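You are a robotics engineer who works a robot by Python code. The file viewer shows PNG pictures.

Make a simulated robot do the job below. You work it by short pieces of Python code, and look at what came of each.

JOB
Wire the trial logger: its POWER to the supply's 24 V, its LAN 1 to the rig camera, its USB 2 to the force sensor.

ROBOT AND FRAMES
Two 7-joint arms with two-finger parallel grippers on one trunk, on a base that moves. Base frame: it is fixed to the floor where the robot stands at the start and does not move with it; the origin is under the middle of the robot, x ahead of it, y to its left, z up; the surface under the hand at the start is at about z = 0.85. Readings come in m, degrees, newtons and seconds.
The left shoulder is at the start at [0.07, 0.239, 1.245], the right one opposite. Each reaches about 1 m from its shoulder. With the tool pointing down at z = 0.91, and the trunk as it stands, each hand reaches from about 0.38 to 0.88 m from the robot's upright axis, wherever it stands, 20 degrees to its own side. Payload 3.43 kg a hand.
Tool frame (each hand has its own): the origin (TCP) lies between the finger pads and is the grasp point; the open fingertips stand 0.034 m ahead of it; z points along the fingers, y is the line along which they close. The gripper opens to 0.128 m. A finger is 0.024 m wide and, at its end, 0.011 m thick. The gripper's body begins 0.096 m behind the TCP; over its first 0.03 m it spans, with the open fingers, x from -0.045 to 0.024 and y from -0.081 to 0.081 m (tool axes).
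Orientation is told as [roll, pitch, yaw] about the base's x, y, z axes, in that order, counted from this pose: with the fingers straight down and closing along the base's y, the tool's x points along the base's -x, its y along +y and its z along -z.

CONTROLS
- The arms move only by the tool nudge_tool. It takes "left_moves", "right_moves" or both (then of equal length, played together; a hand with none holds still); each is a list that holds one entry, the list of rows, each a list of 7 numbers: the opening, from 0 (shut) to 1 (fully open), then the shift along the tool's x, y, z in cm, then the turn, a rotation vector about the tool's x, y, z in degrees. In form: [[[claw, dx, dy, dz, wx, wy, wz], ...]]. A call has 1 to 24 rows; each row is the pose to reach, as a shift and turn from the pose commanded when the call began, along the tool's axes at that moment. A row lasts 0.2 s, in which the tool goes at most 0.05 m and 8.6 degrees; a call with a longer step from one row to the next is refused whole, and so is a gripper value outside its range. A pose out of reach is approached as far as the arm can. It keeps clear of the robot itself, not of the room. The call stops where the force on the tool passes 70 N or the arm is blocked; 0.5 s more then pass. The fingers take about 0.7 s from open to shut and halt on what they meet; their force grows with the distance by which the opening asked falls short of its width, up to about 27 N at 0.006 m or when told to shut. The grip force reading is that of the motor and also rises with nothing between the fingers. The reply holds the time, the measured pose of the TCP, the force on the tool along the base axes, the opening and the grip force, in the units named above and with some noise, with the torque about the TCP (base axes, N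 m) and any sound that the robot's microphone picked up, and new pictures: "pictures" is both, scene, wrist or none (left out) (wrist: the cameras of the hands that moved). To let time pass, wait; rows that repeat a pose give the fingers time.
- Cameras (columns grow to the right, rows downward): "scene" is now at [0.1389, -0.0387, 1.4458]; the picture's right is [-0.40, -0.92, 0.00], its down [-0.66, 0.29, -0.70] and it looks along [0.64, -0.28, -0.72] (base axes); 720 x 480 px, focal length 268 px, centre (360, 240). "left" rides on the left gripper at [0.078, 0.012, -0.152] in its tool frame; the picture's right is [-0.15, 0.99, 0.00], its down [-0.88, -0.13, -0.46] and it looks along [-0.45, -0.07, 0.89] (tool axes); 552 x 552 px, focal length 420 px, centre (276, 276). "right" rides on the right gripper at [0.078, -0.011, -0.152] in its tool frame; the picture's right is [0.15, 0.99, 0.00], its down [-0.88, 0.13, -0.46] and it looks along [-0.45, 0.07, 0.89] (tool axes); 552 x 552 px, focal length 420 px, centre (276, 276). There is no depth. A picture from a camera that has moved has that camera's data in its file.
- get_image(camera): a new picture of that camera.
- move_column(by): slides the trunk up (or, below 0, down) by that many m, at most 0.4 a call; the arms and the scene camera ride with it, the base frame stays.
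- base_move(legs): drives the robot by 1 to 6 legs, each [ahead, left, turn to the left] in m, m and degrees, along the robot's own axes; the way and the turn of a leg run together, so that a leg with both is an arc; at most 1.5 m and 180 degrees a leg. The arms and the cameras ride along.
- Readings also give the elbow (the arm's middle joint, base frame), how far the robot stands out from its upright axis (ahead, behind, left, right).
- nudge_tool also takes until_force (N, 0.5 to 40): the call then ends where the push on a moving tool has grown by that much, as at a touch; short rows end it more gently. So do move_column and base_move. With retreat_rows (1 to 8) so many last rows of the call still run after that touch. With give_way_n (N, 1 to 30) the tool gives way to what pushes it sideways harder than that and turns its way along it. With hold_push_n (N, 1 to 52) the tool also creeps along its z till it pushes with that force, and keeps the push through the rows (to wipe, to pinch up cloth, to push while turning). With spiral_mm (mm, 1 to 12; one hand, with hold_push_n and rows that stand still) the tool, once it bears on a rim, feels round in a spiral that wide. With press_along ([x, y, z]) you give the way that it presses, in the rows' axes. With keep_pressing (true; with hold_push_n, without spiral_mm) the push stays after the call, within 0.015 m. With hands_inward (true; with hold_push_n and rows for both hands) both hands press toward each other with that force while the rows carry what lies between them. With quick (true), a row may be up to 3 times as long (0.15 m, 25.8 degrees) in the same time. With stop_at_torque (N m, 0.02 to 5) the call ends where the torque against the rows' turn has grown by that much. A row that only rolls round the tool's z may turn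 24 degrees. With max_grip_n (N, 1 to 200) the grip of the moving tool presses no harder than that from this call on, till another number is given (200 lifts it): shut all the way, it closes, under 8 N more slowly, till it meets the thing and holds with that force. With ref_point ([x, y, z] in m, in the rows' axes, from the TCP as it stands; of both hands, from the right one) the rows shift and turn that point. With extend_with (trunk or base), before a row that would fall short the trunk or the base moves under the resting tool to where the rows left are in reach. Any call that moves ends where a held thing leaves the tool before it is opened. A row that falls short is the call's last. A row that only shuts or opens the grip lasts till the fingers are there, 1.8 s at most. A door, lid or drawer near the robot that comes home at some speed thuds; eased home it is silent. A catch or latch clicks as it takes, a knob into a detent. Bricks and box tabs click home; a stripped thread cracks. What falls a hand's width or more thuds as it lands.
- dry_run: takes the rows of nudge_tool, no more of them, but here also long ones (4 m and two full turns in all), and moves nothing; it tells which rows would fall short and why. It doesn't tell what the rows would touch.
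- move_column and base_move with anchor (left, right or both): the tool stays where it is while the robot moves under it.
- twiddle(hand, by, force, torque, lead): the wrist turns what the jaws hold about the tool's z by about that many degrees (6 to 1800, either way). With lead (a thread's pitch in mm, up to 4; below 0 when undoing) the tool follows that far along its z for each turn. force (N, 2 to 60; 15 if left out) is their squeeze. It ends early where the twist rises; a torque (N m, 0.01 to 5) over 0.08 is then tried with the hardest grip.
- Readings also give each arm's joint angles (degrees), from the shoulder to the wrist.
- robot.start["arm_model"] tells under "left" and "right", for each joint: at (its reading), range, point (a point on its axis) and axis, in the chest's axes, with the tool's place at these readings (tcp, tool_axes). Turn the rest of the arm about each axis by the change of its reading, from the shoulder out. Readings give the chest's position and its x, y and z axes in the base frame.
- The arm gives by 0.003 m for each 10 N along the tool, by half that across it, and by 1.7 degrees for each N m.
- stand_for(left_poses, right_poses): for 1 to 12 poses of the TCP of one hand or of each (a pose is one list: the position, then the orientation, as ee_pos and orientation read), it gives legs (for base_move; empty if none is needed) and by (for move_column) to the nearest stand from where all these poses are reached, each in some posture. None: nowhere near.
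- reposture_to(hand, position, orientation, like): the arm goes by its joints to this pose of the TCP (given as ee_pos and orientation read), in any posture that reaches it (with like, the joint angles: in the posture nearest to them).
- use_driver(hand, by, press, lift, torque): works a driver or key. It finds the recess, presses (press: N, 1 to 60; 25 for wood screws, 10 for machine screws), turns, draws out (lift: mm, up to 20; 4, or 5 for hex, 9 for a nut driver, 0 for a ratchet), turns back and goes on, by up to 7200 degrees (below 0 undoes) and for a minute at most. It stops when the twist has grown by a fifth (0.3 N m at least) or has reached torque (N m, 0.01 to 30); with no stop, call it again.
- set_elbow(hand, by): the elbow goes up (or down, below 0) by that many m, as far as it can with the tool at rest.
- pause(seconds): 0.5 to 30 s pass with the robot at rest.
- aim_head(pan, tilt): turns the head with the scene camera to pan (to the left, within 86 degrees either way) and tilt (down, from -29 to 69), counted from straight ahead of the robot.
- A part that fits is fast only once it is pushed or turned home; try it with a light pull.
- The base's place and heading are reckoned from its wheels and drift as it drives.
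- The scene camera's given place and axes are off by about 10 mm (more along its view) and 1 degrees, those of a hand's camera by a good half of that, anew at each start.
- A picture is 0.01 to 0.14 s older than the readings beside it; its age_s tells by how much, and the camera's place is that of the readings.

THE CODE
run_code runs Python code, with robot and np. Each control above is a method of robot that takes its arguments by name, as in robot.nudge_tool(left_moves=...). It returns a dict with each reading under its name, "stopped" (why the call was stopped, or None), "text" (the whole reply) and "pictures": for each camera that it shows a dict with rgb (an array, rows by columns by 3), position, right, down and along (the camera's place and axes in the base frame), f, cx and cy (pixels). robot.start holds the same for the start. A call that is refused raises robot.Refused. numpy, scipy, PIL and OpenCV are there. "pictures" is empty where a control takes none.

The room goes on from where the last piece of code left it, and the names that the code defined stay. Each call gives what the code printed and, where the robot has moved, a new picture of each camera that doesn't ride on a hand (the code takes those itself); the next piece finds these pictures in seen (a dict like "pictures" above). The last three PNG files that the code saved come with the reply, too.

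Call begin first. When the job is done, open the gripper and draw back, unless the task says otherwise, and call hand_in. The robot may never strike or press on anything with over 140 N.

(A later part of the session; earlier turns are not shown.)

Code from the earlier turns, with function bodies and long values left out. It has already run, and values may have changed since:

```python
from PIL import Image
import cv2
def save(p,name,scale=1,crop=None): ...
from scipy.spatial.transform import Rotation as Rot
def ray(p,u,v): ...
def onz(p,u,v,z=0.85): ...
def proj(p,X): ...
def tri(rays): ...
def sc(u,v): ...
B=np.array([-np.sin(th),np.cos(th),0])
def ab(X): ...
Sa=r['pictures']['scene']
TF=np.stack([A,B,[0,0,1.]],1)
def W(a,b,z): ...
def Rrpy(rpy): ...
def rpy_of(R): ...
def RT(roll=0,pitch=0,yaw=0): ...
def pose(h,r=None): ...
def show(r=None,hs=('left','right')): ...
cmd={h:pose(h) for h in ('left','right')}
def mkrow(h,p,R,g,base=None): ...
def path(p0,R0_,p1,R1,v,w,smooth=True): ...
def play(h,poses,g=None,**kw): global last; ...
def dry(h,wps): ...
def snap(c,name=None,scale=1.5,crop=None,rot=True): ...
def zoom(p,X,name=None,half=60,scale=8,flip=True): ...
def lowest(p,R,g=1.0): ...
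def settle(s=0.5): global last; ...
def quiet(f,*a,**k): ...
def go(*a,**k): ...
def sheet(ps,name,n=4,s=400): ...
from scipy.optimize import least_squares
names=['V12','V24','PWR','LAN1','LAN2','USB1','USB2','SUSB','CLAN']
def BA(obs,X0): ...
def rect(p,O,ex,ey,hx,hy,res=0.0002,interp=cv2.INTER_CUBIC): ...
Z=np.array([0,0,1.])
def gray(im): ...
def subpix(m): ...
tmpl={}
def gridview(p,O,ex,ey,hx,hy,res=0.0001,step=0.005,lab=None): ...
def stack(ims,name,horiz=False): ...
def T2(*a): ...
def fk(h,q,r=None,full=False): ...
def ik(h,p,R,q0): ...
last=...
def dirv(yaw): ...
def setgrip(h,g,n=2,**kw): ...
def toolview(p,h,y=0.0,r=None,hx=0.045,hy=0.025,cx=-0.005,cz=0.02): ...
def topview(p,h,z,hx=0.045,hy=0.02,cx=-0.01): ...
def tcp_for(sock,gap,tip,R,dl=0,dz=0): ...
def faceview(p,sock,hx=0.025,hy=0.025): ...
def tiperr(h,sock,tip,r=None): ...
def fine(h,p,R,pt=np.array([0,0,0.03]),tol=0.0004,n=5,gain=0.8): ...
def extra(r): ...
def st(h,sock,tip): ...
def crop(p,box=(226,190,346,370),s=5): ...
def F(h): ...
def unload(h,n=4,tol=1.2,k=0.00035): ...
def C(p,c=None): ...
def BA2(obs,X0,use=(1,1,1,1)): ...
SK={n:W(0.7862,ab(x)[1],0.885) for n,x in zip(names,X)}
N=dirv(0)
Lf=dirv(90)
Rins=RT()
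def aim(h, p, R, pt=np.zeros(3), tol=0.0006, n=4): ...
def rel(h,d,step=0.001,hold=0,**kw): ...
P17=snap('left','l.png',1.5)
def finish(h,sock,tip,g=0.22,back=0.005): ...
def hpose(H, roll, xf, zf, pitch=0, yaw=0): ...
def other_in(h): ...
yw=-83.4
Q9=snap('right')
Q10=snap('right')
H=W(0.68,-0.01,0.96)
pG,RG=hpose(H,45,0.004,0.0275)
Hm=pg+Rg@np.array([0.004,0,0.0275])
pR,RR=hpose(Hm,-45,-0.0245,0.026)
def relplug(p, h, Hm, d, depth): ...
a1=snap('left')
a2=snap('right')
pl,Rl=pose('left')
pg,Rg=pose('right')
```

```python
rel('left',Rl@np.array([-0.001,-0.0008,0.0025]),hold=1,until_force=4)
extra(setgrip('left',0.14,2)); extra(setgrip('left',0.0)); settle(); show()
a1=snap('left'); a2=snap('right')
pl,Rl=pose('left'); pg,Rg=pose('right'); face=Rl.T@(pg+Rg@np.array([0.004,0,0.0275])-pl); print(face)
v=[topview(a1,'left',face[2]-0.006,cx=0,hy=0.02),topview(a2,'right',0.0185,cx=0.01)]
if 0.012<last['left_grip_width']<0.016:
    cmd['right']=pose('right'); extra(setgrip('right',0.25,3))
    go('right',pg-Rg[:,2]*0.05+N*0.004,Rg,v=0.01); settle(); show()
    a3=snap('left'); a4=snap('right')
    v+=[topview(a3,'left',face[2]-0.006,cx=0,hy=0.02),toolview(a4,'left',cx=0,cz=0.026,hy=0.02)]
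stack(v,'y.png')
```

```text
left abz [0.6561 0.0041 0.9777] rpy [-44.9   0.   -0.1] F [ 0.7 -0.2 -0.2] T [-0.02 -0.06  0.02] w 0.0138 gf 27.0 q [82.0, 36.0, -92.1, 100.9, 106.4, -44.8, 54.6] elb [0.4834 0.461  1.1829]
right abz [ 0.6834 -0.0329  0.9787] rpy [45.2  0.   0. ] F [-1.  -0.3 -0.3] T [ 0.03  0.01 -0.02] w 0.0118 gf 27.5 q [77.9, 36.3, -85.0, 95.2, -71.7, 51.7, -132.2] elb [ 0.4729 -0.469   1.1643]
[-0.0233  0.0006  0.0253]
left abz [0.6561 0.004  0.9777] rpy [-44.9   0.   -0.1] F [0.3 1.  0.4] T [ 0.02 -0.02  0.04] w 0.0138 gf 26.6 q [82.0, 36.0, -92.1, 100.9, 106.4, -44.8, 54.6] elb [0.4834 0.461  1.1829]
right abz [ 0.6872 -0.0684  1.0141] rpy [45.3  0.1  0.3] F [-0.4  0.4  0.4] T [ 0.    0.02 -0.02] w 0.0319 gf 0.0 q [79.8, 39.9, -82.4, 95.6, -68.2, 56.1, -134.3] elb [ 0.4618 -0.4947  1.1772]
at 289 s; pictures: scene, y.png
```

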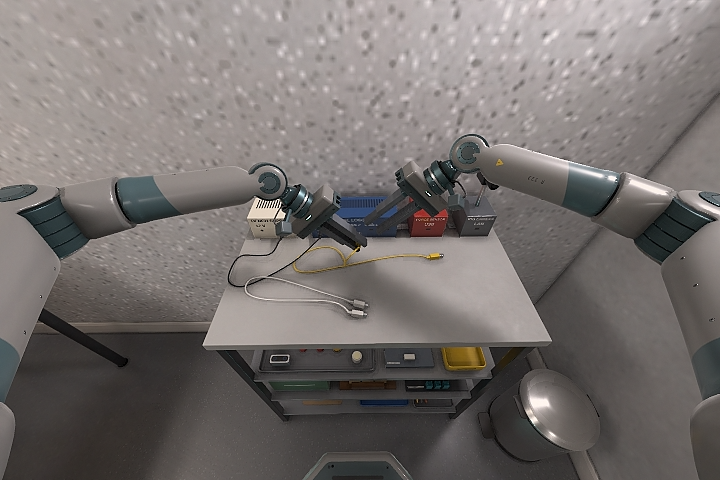

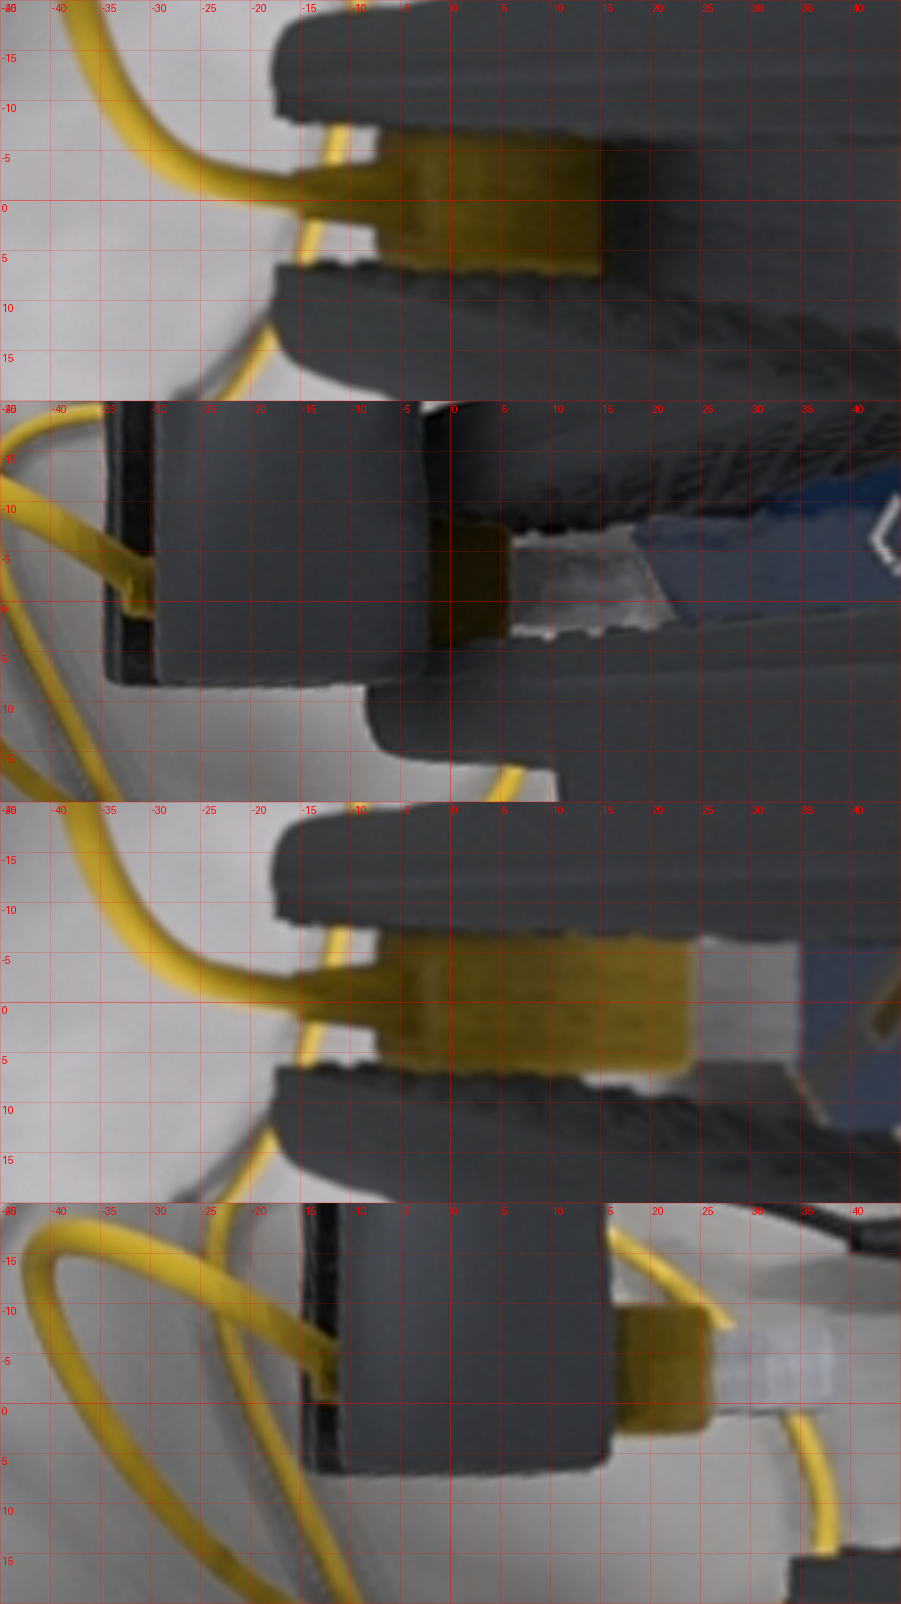

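```python
go('right',W(0.64,-0.22,1.05),RT(20,0,0))
tip=np.array([-0.036,0,0.024])
go('left',W(0.70,0.04,0.96),RT(0,0,0),v=0.02)
go('left',tcp_for('LAN1',0.012,tip,Rins),Rins,v=0.015)
aim('left',tcp_for('LAN1',0.012,tip,Rins),Rins,tip,tol=0.0008,n=2)
P22=snap('left','l.png',1.5)
stack([topview(P22,'left',0.020,cx=-0.015),faceview(P22,'LAN1')],'y.png',True); st('left','LAN1',tip)
```

```text
e [ 0.6  0.9 -2.6] 0.0
aim left 1 [-0.7  0.2  0.2] 0.0
tip(n,l,z) mm [-11.3  -0.2  -0.2] F [ 0.3 -0.3 -0.7] T [0.03 0.   0.01] rpy [0. 0. 0.] w 0.0138
at 297 s; pictures: scene, l.png, y.png
```

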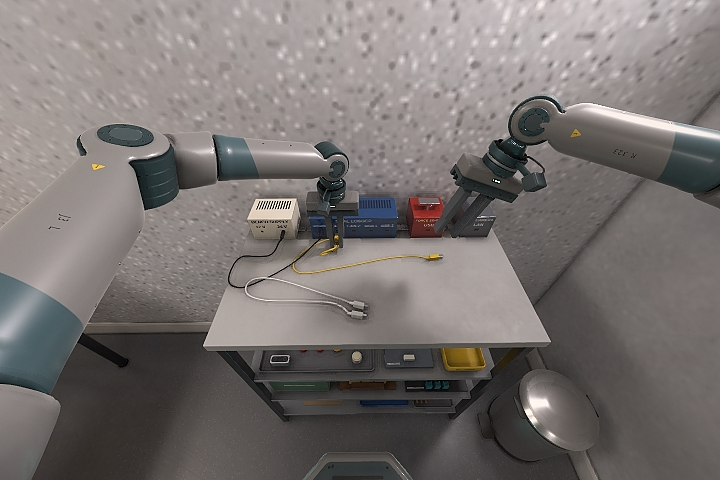

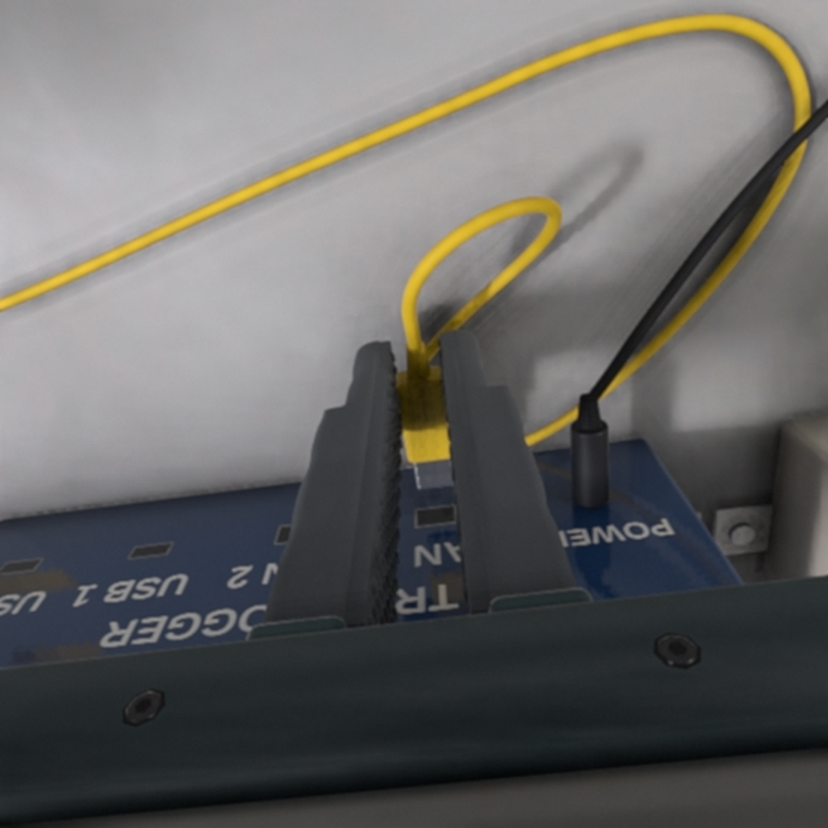

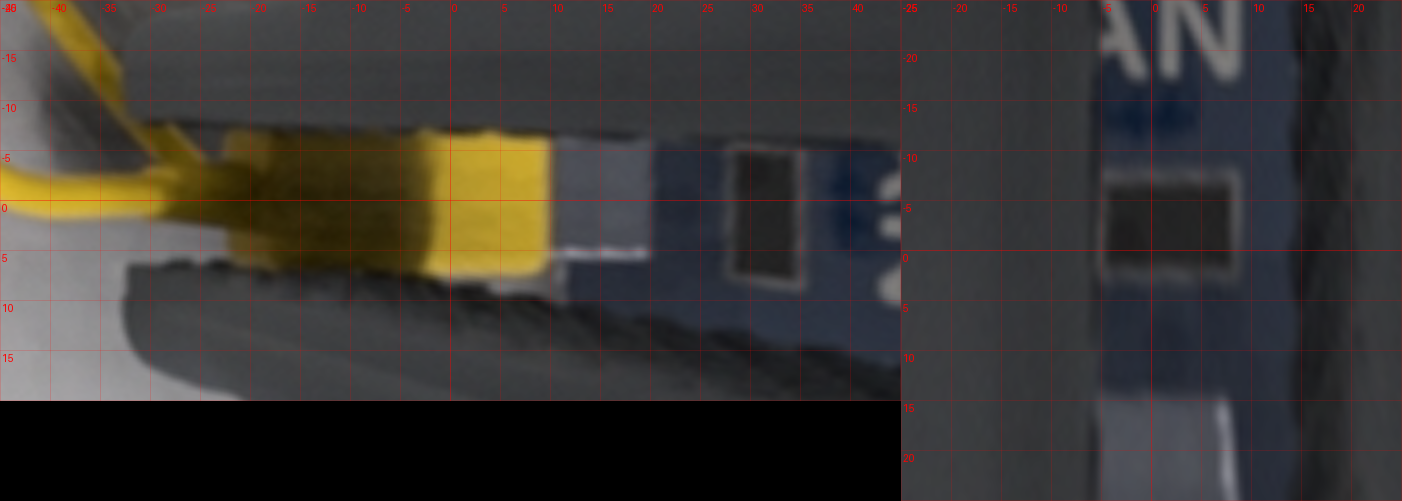

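```python
def localize(p,thr=0.8,skip=(),verbose=True):
    q=C(p); ob=[]
    for n in names:
        if n in skip: continue
        uv=proj(q,SK[n])
        if not(8<uv[0]<544 and 8<uv[1]<440) or (SK[n]-q['position'])@q['along']<0: continue
        im=rect(p,SK[n],-B,-Z,0.016,0.014); m=cv2.matchTemplate(gray(im),tmpl[n].astype(np.float32),cv2.TM_CCOEFF_NORMED)
        dx,dy,s=subpix(m)
        if s>thr: ob.append((n,proj(q,SK[n]-B*dx*0.0002-Z*dy*0.0002),s,dx*0.2,dy*0.2))
    pt,Rt=p['pose']
    def cam(x):
        p2=dict(p); p2['pose']=(pt+x[:3],Rot.from_rotvec(x[3:]).as_matrix()@Rt); return p2
    def res(x):
        qq=C(cam(x)); r=[]
        for n,uv,*_ in ob: r+=list((proj(qq,SK[n])-uv)/0.35)
        return np.array(r+list(x[:3]/0.001)+list(x[3:]/np.radians(0.12)))
    s=least_squares(res,np.zeros(6),x_scale=0.001)
    if verbose: print('loc',[(n,round(float(s_),2),round(float(dx),1),round(float(dy),1)) for n,_,s_,dx,dy in ob],'d',np.round(ab(s.x[:3])*1000,1),np.round(np.degrees(TF.T@s.x[3:]),2),'res',np.round(s.fun[:-6]*0.35,1))
    return cam(s.x)
def tipvis(p,sock,tip):
    p2=localize(p); pt,Rt=p2['pose']; d=pt+Rt@tip-SK[sock]; return np.array([d@N,d@Lf,d[2]])*1000
print(tipvis(P22,'LAN1',tip))
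pc=P22['position']-C({**P22},np.zeros(6))['position']; print('cam-pose minus tcp-pose',ab(pc)*1000)
print(tipvis(P17,'PWR',np.array([-0.0275,0,0.029])))
```

```text
loc [('LAN1', 0.91, 1.8, -2.5), ('USB1', 0.98, 2.0, -2.2)] d [-0.1  1.8 -2.3] [0.03 0.03 0.07] res [-0.1 -0.1  0.3  0.1]
[-11.3995   1.6103  -2.4716]
cam-pose minus tcp-pose [-1.2376  0.0336 -2.084 ]
loc [('PWR', 0.92, 0.7, -0.2), ('LAN1', 0.93, 0.7, -0.3), ('LAN2', 0.98, 0.9, -0.2)] d [ 0.1  0.7 -0.4] [0.02 0.   0.01] res [ 0.1  0.  -0.1 -0.1  0.1  0. ]
[-11.7065   0.7543  -0.3687]
at 297 s; pictures: none, as the robot has not moved
```

```python
rel('left',N*0.006-Lf*0.0015+Z*0.0023,step=0.003,hold=1); settle(); st('left','LAN1',tip)
P23=snap('left'); print(tipvis(P23,'LAN1',tip))
stack([topview(P23,'left',0.020,cx=-0.015),faceview(P23,'LAN1')],'y.png',True)
```

```text
tip(n,l,z) mm [-6.3 -1.1 -0.7] F [-0.3  0.1  0.1] T [0.   0.   0.02] rpy [0.  0.  0.1] w 0.0138
loc [('USB1', 0.97, 2.2, 1.0)] d [ 0.8  1.4 -0.3] [ 0.02 -0.    0.03] res [0.1 0. ]
[-5.4505  0.2631 -0.9935]
at 298 s; pictures: scene, y.png
```

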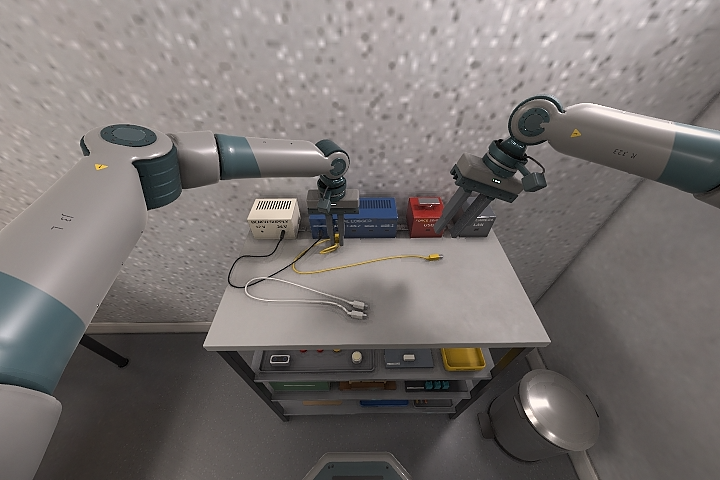

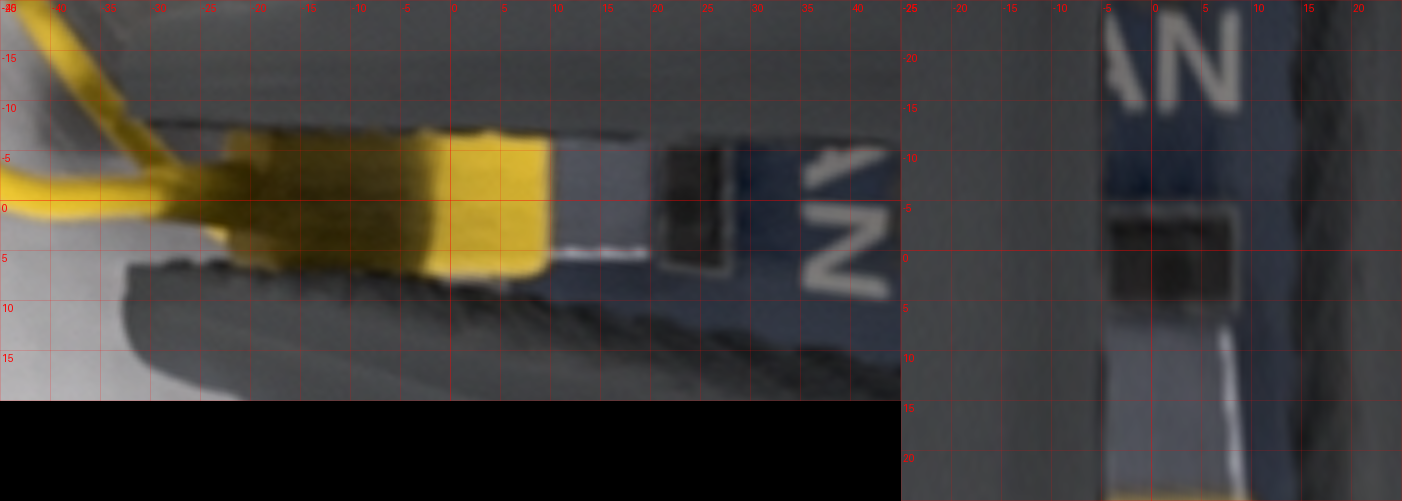

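```python
rel('left',-Lf*0.0004+Z*0.0005+N*0.001,hold=1)
rel('left',N*0.013,until_force=6); st('left','LAN1',tip)
P24=snap('left')
stack([topview(P24,'left',0.020,cx=-0.015),faceview(P24,'LAN1')],'y.png',True)
```

```text
["stopped in row 13 (left hand): the force on the tool changed by as much as was asked; the commanded pose now lies on the row's line, as far along as the tool got"]
tip(n,l,z) mm [ 6.3 -0.2  2. ] F [-0.9  0.4  0.1] T [-0.04  0.04  0.05] rpy [0.  0.1 0.1] w 0.0138
at 302 s; pictures: scene, y.png
```

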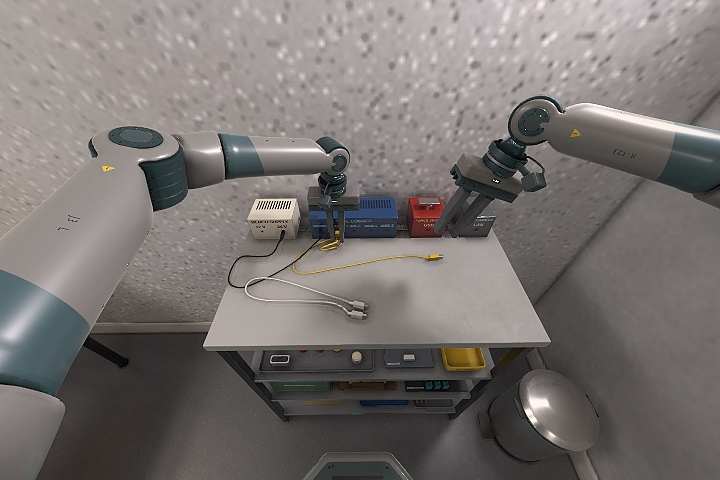

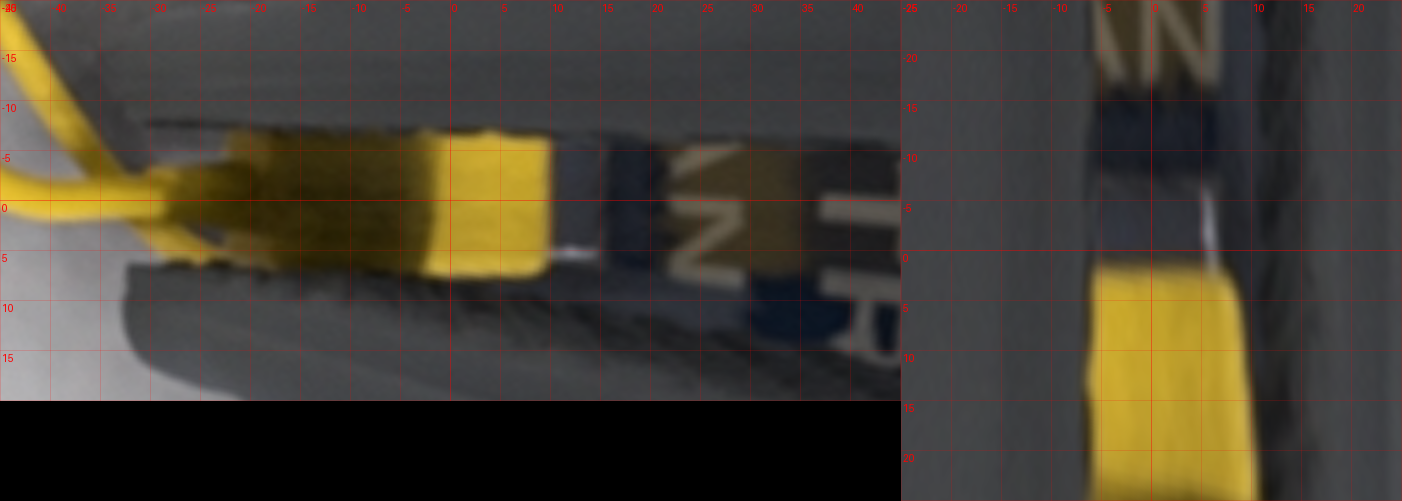

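```python
rel('left',N*0.016,until_force=20,hold=2); st('left','LAN1',tip); settle(); st('left','LAN1',tip)
P25=snap('left')
stack([topview(P25,'left',0.020,cx=-0.015),faceview(P25,'LAN1')],'y.png',True)
```

```text
['heard: snap', "stopped in row 16 (left hand): the force on the tool changed by as much as was asked; the commanded pose now lies on the row's line, as far along as the tool got"]
tip(n,l,z) mm [12.4 -1.9  0.8] F [-4.3  1.9  2.7] T [0.03 0.03 0.01] rpy [0.3 0.5 0.2] w 0.0138
tip(n,l,z) mm [12.3 -1.9  0.8] F [-5.   2.3  2. ] T [0.07 0.07 0.07] rpy [0.  0.2 0.1] w 0.0138
at 307 s; pictures: scene, y.png
```

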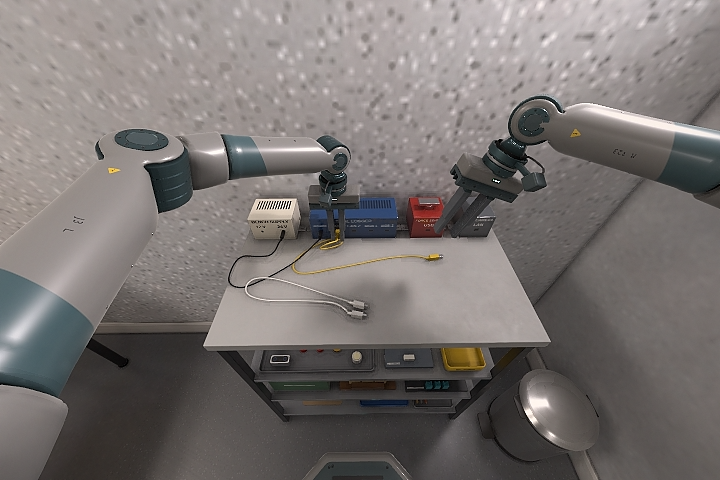

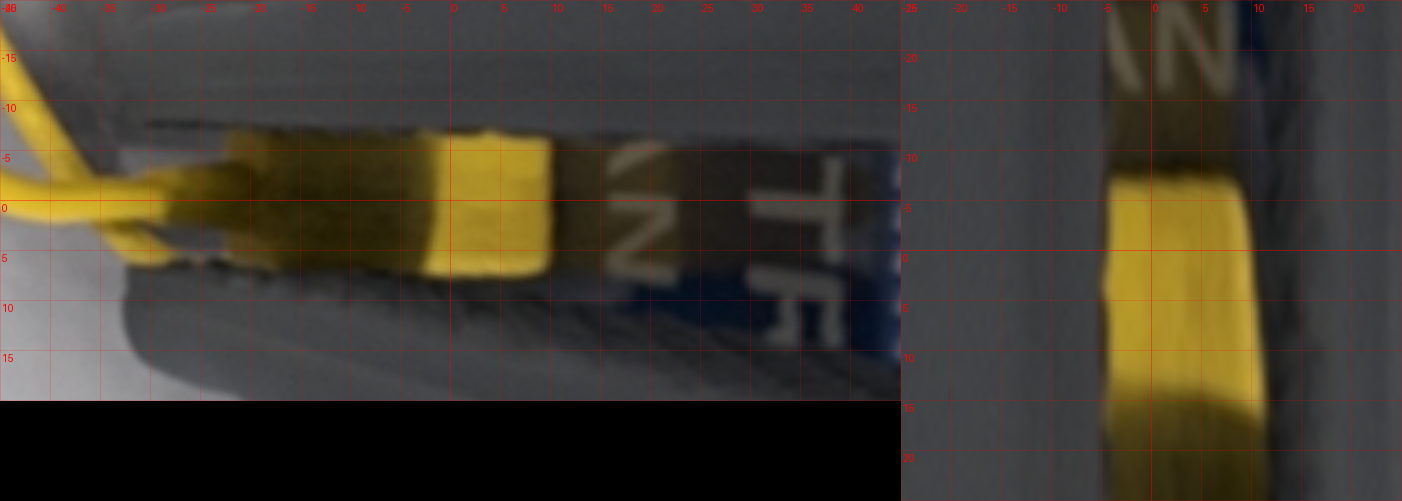

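```python
finish('left','LAN1',tip,g=0.22)
P26=snap('left','l.png',1.5)
go('left',W(0.66,0.14,1.03),RT(0,0,-20))
yw=-83.4; fb=W(0.7015,-0.2405,0.857)
go('right',W(0.68,-0.22,1.0),RT(0,0,-45),g=0.24)
go('right',W(0.70,-0.228,0.99),RT(0,0,yw))
go('right',W(0.70,-0.228,0.915),RT(0,0,yw),v=0.015); settle(); show(hs=['right'])
Q11=snap('right','r1.png',1.5)
gridview(Q11,np.r_[fb[:2],0.864],dirv(yw),dirv(yw-90),0.05,0.03).save('y.png')
```

```text
pull: tip(n,l,z) mm [12.3 -1.8  0.7] F [3.1 1.6 2.2] T [-0.   -0.11  0.01] rpy [ 0.  -0.2  0.2] w 0.0138
repush: tip(n,l,z) mm [12.3 -1.9  0.7] F [-7.9  2.7  2.1] T [0.1  0.07 0.02] rpy [-0.1  0.5  0.2] w 0.0138
tip(n,l,z) mm [12.3 -1.8  0.8] F [-2.9  0.3  0.5] T [0.02 0.05 0.03] rpy [0.  0.2 0.1] w 0.0138
right abz [ 0.6994 -0.2281  0.9153] rpy [  0.    0.2 -83.5] F [-0.1 -1.  -0.1] T [ 0.03 -0.01  0.04] w 0.0309 gf 0.0 q [89.8, 37.4, -102.4, 92.1, -90.7, 77.2, -42.2] elb [ 0.4751 -0.4775  1.2257]
at 323 s; pictures: scene, l.png, r1.png, y.png
```

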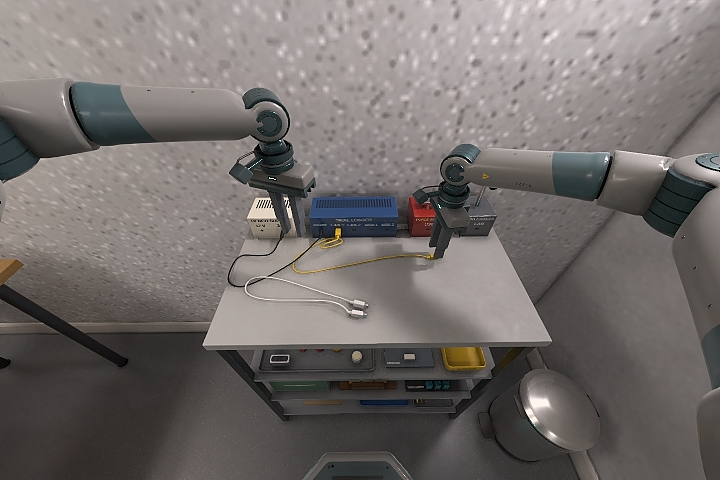

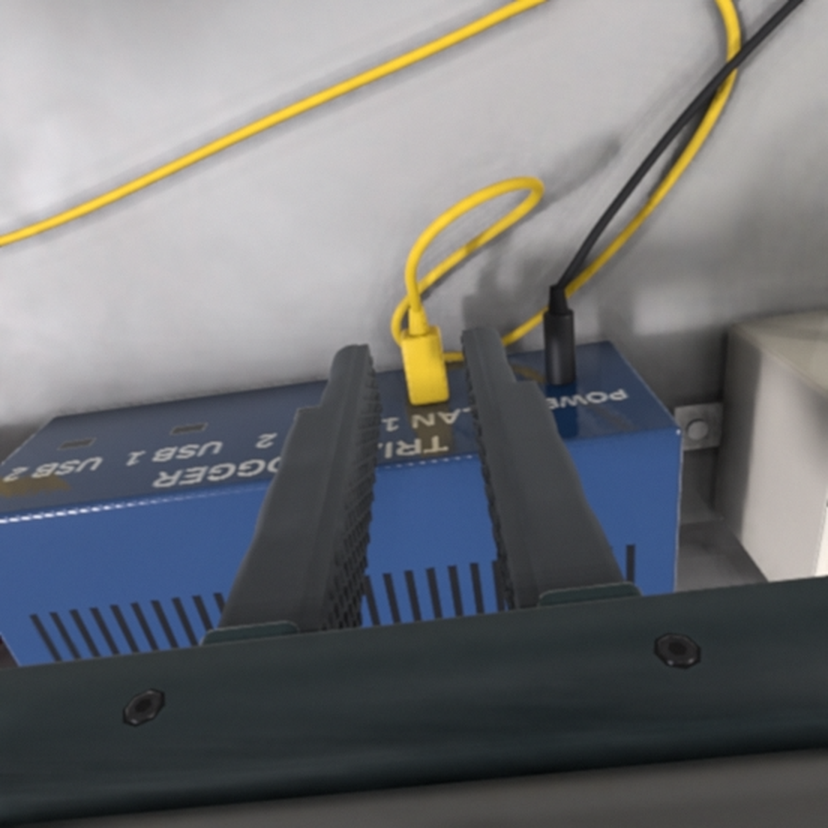

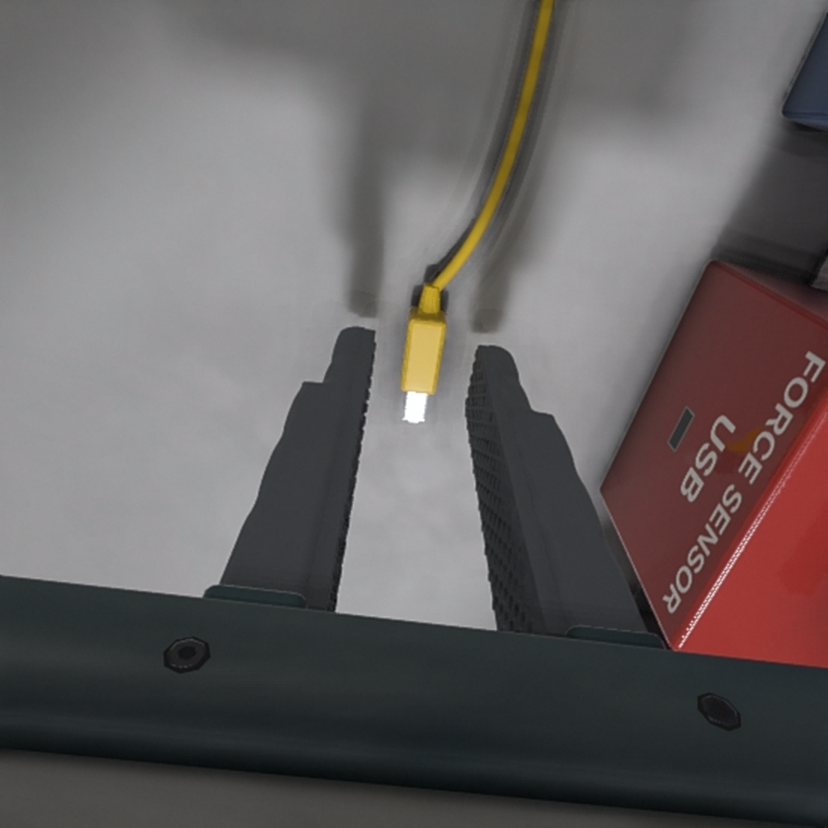

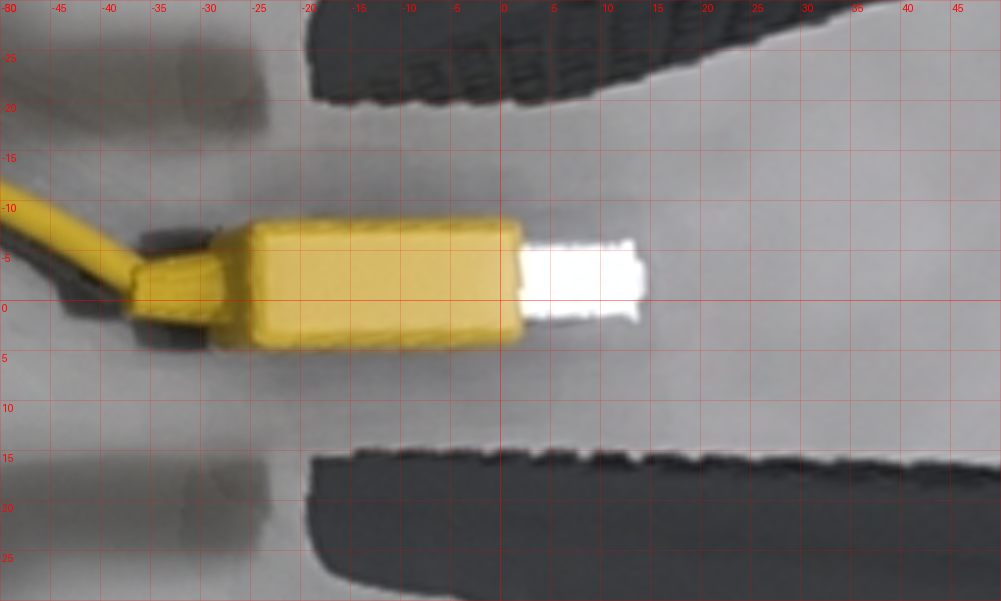

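```python
for a_,b_ in ((0.60,-0.215),(0.58,-0.21),(0.60,-0.19)): print(ik('left',W(a_,b_,0.884),RT(0,0,-95),last['left_joint angles']))
rel('right',-Z*0.024,step=0.008)
rel('right',-Z*0.011,until_force=3); rel('right',Z*0.001)
extra(setgrip('right',0.0)); show(hs=['right'])
pg,Rg=pose('right')
go('right',pg+Z*0.02,v=0.01,floor=0.84)
go('right',W(0.60,-0.185,0.905),RT(0,0,-95),v=0.015,floor=0.84)
go('right',W(0.60,-0.185,0.890),RT(0,0,-95),v=0.008,floor=0.84)
rel('right',-Z*0.009,until_force=2.5); rel('right',Z*0.0003); show(hs=['right'])
extra(setgrip('right',0.24,4))
go('right',pose('right')[0]+Z*0.04,v=0.012,floor=0.84); settle()
Q12=snap('right','r1.png',1.5)
go('right',W(0.60,-0.20,1.0),RT(0,0,-60))
go('right',W(0.58,-0.42,1.08),RT(0,0,-20))
```

```text
(array([  87.,  -14., -106.,   69.,   93.,  -75.,  -12.]), 0.0)
(array([  88.,  -13., -107.,   74.,   92.,  -74.,   -8.]), 0.0)
(array([  88.,  -10., -106.,   74.,   93.,  -74.,  -10.]), 0.0)
["stopped in row 11 (right hand): the force on the tool changed by as much as was asked; the commanded pose now lies on the row's line, as far along as the tool got"]
right abz [ 0.6994 -0.229   0.8852] rpy [  0.    0.3 -83.4] F [ 0.1 -0.1 -0.7] T [ 0.01 -0.01  0.03] w 0.0122 gf 27.2 q [87.2, 36.9, -102.9, 90.9, -92.6, 75.1, -42.4] elb [ 0.477  -0.4731  1.2106]
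["stopped in row 8 (right hand): the force on the tool changed by as much as was asked; the commanded pose now lies on the row's line, as far along as the tool got"]
right abz [ 0.5996 -0.187   0.8848] rpy [  0.3   0.  -95.4] F [0.4 0.5 0.7] T [-0.01  0.05  0.01] w 0.0122 gf 27.6 q [85.8, 39.2, -103.5, 111.1, -99.6, 76.1, -11.5] elb [ 0.4678 -0.4861  1.2081]
at 342 s; pictures: scene, r1.png
```

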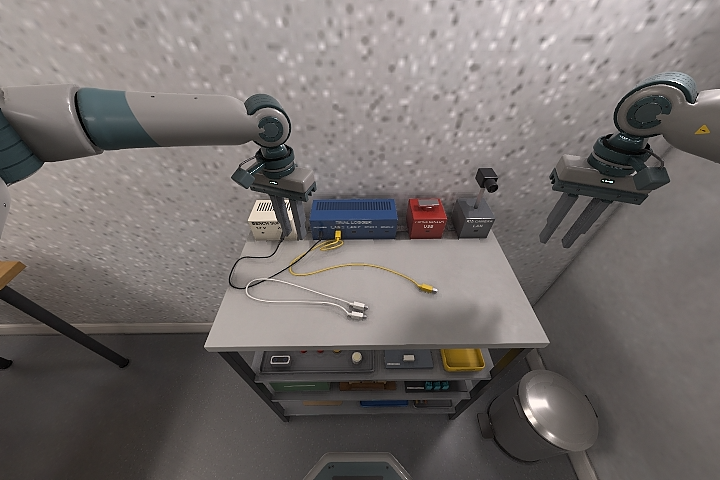

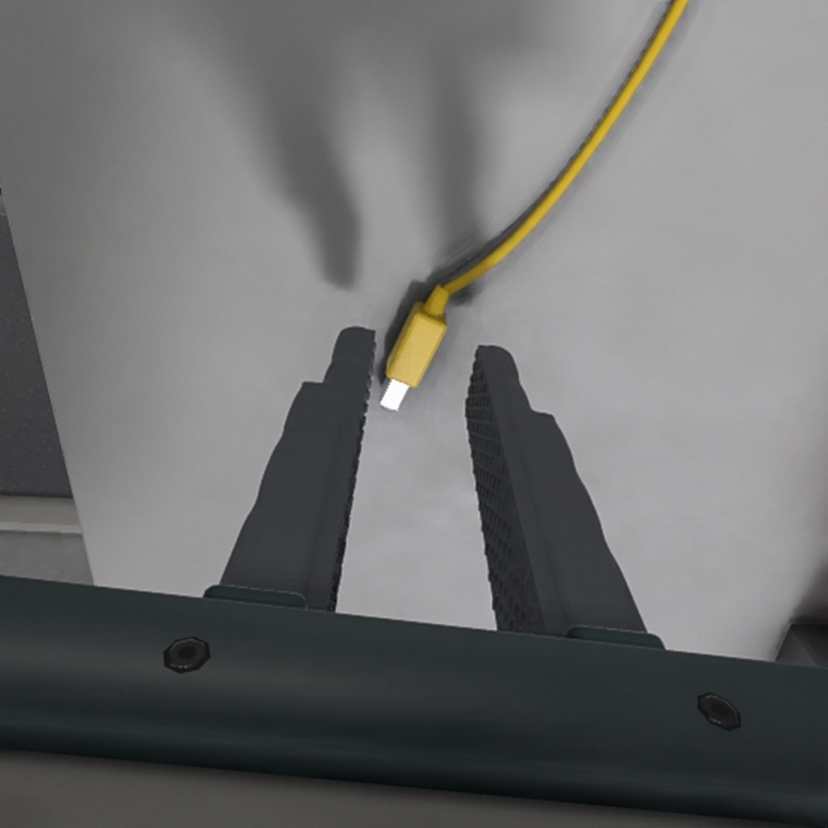

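```python
def plugpose(p,uvf,uvr,z,s=1.5):
    f=onz(C(p),uvf[0]/s,uvf[1]/s,z); r_=onz(C(p),uvr[0]/s,uvr[1]/s,z); d=ab(f-r_)
    yw=np.degrees(np.arctan2(d[1],d[0])); print(ab(f),yw,np.linalg.norm(d)); return f,yw
fb,yw=plugpose(Q12,(401,383),(431,315),0.864)
gp=fb+dirv(yw)*0.003
dry('left',[(W(0.60,-0.05,1.0),RT(0,0,-70)),(np.r_[gp[:2],0.96],RT(0,0,yw)),(np.r_[gp[:2],0.885],RT(0,0,yw))])
go('left',W(0.60,-0.05,1.0),RT(0,0,-70),g=0.24)
go('left',np.r_[gp[:2],0.96],RT(0,0,yw))
go('left',np.r_[gp[:2],0.912],RT(0,0,yw),v=0.015); settle(); show(hs=['left'])
P27=snap('left'); topview(P27,'left',P27['pose'][0][2]-0.864,cx=0.01).save('y.png')
```

```text
[ 0.5951 -0.2025  0.864 ] -109.48665612170822 0.02847561648205473
every row is in reach
left abz [ 0.5929 -0.2065  0.9118] rpy [   0.1   -0.  -109.6] F [0.3 0.4 0.3] T [ 0.02  0.01 -0.01] w 0.0308 gf 0.1 q [88.2, -11.3, -103.6, 74.6, 91.5, -76.5, -23.3] elb [0.534  0.1217 1.2279]
at 348 s; pictures: scene, y.png
```

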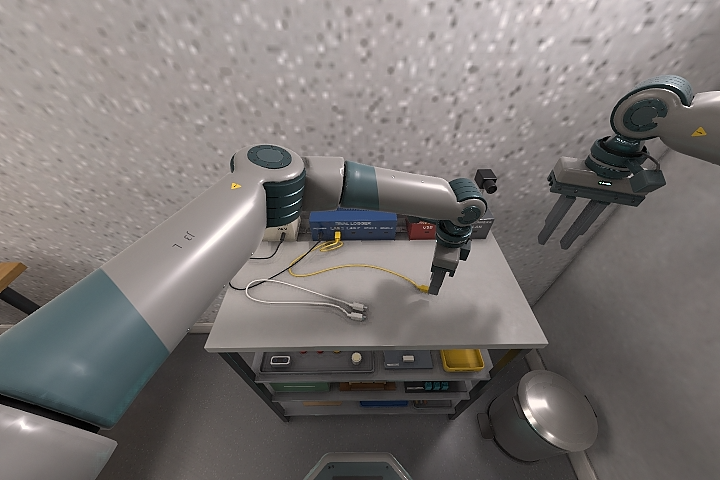

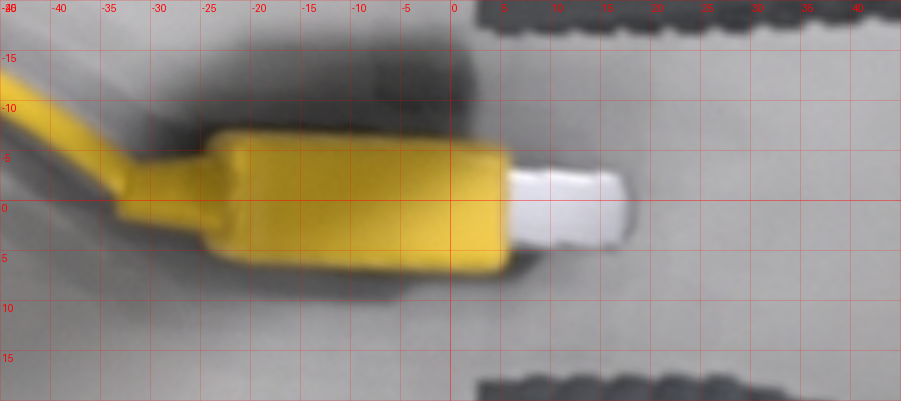

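```python
yw=-112
p_,R_=pose('left')
go('left',p_+R_@np.array([0.0008,-0.001,0])-Z*0.02,RT(0,0,yw),v=0.008,floor=0.85)
rel('left',-Z*0.012,until_force=3); rel('left',Z*0.001); settle()
P28=snap('left')
extra(setgrip('left',0.0)); show(hs=['left'])
pg,Rg=pose('left')
go('left',pg+Z*0.06,v=0.012,floor=0.84); settle(); show(hs=['left'])
P29=snap('left'); stack([topview(P28,'left',0.0205,cx=0.01),topview(P29,'left',0.0205,cx=0.01)],'y.png')
```

```text
["stopped in row 11 (left hand): the force on the tool changed by as much as was asked; the commanded pose now lies on the row's line, as far along as the tool got"]
left abz [ 0.5935 -0.2059  0.8849] rpy [  -0.2    0.1 -112.3] F [-0.6  0.3  0.7] T [-0.01  0.01 -0.01] w 0.0119 gf 26.9 q [85.6, -11.5, -104.7, 73.2, 89.7, -75.5, -26.6] elb [0.5339 0.1201 1.2086]
left abz [ 0.5935 -0.2049  0.9453] rpy [  -0.1   -0.4 -111.8] F [-0.2 -0.5 -0.8] T [ 0.01 -0.03 -0.01] w 0.0119 gf 27.4 q [90.0, -10.2, -100.3, 76.2, 92.4, -79.5, -25.2] elb [0.5385 0.1289 1.2427]
at 356 s; pictures: scene, y.png
```

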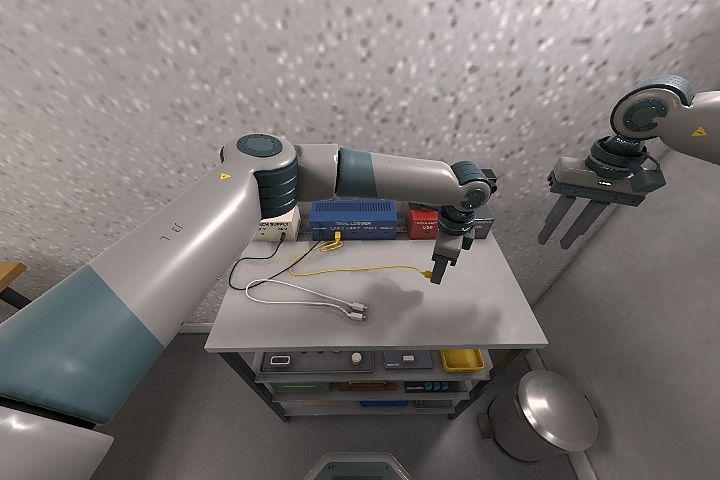

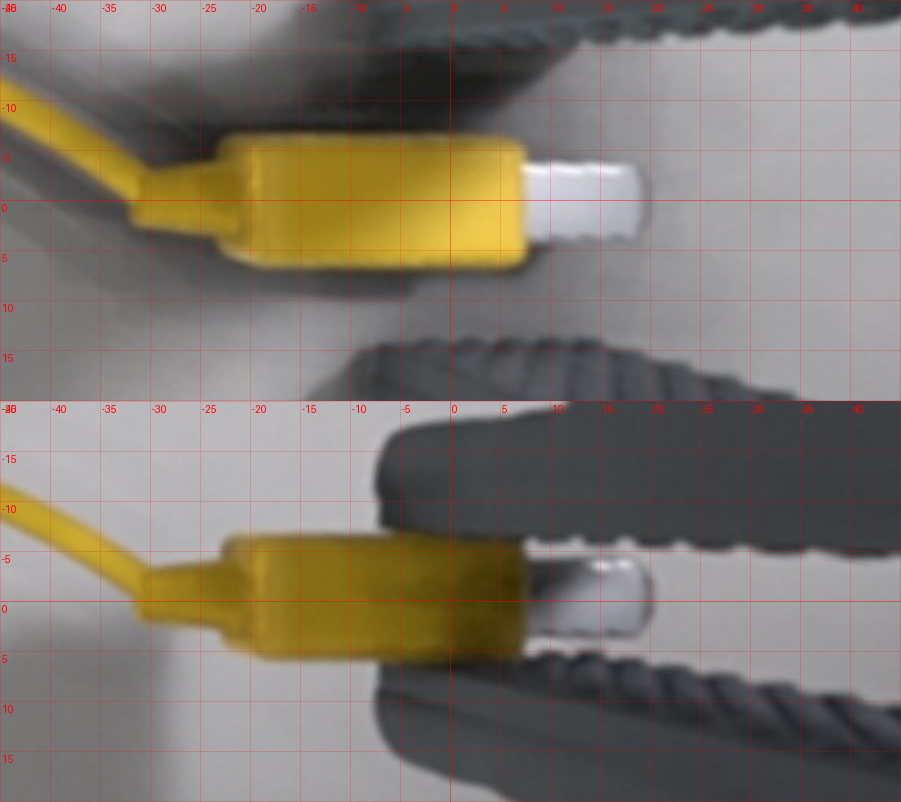

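```python
H=W(0.66,-0.16,0.96)
pG,RG=hpose(H,-45,0.0024,0.0275)
PIT=-18; s_=0.0275; xf,zf=-s_*np.cos(np.radians(18)),0.025+s_*np.sin(np.radians(18))
pR,RR=hpose(H,45,xf,zf,PIT)
print(ik('left',pG,RG,last['left_joint angles']),ik('right',pR,RR,last['right_joint angles']),lowest(pR,RR,0.25))
go('left',W(0.62,-0.17,0.98),RT(0,0,-60),v=0.02)
go('left',W(0.65,-0.15,0.985),RT(-20,0,0),v=0.02)
go('left',pG,RG,v=0.02); settle()
S2=snap('scene'); 
stack([Image.fromarray(np.asarray(S2['rgb']).astype(np.uint8)).crop((440,150,520,250)).resize((640,800),Image.BICUBIC),Image.fromarray(np.asarray(Sa['rgb']).astype(np.uint8)).crop((215,195,295,295)).resize((640,800),Image.BICUBIC)],'c.png',True)
go('right',W(0.60,-0.37,1.16),RT(0,-45,0),g=0.6); settle()
Q13=snap('right','r1.png',1.5); show()
```

```text
(array([ 79.,  18., -89.,  90.,  97., -45.,  65.]), 0.0) (array([  76.,   61.,  -91.,  118.,  -93.,   35., -120.]), 0.0) 0.9322335341535947
left abz [ 0.6627 -0.1408  0.9789] rpy [-44.9  -0.1   0.3] F [ 0.4 -1.1  0.4] T [-0.03 -0.   -0.01] w 0.0119 gf 26.6 q [78.9, 18.6, -88.8, 91.7, 95.3, -45.2, 66.9] elb [0.5282 0.3437 1.165 ]
right abz [ 0.5994 -0.3694  1.1606] rpy [ -0.2 -44.8   0.3] F [-0.3 -0.2 -0.7] T [0.   0.04 0.04] w 0.0768 gf 0.1 q [104.7, 76.0, -89.5, 138.1, -116.8, 76.5, -115.2] elb [ 0.2428 -0.6481  1.2792]
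at 367 s; pictures: scene, c.png, r1.png
```

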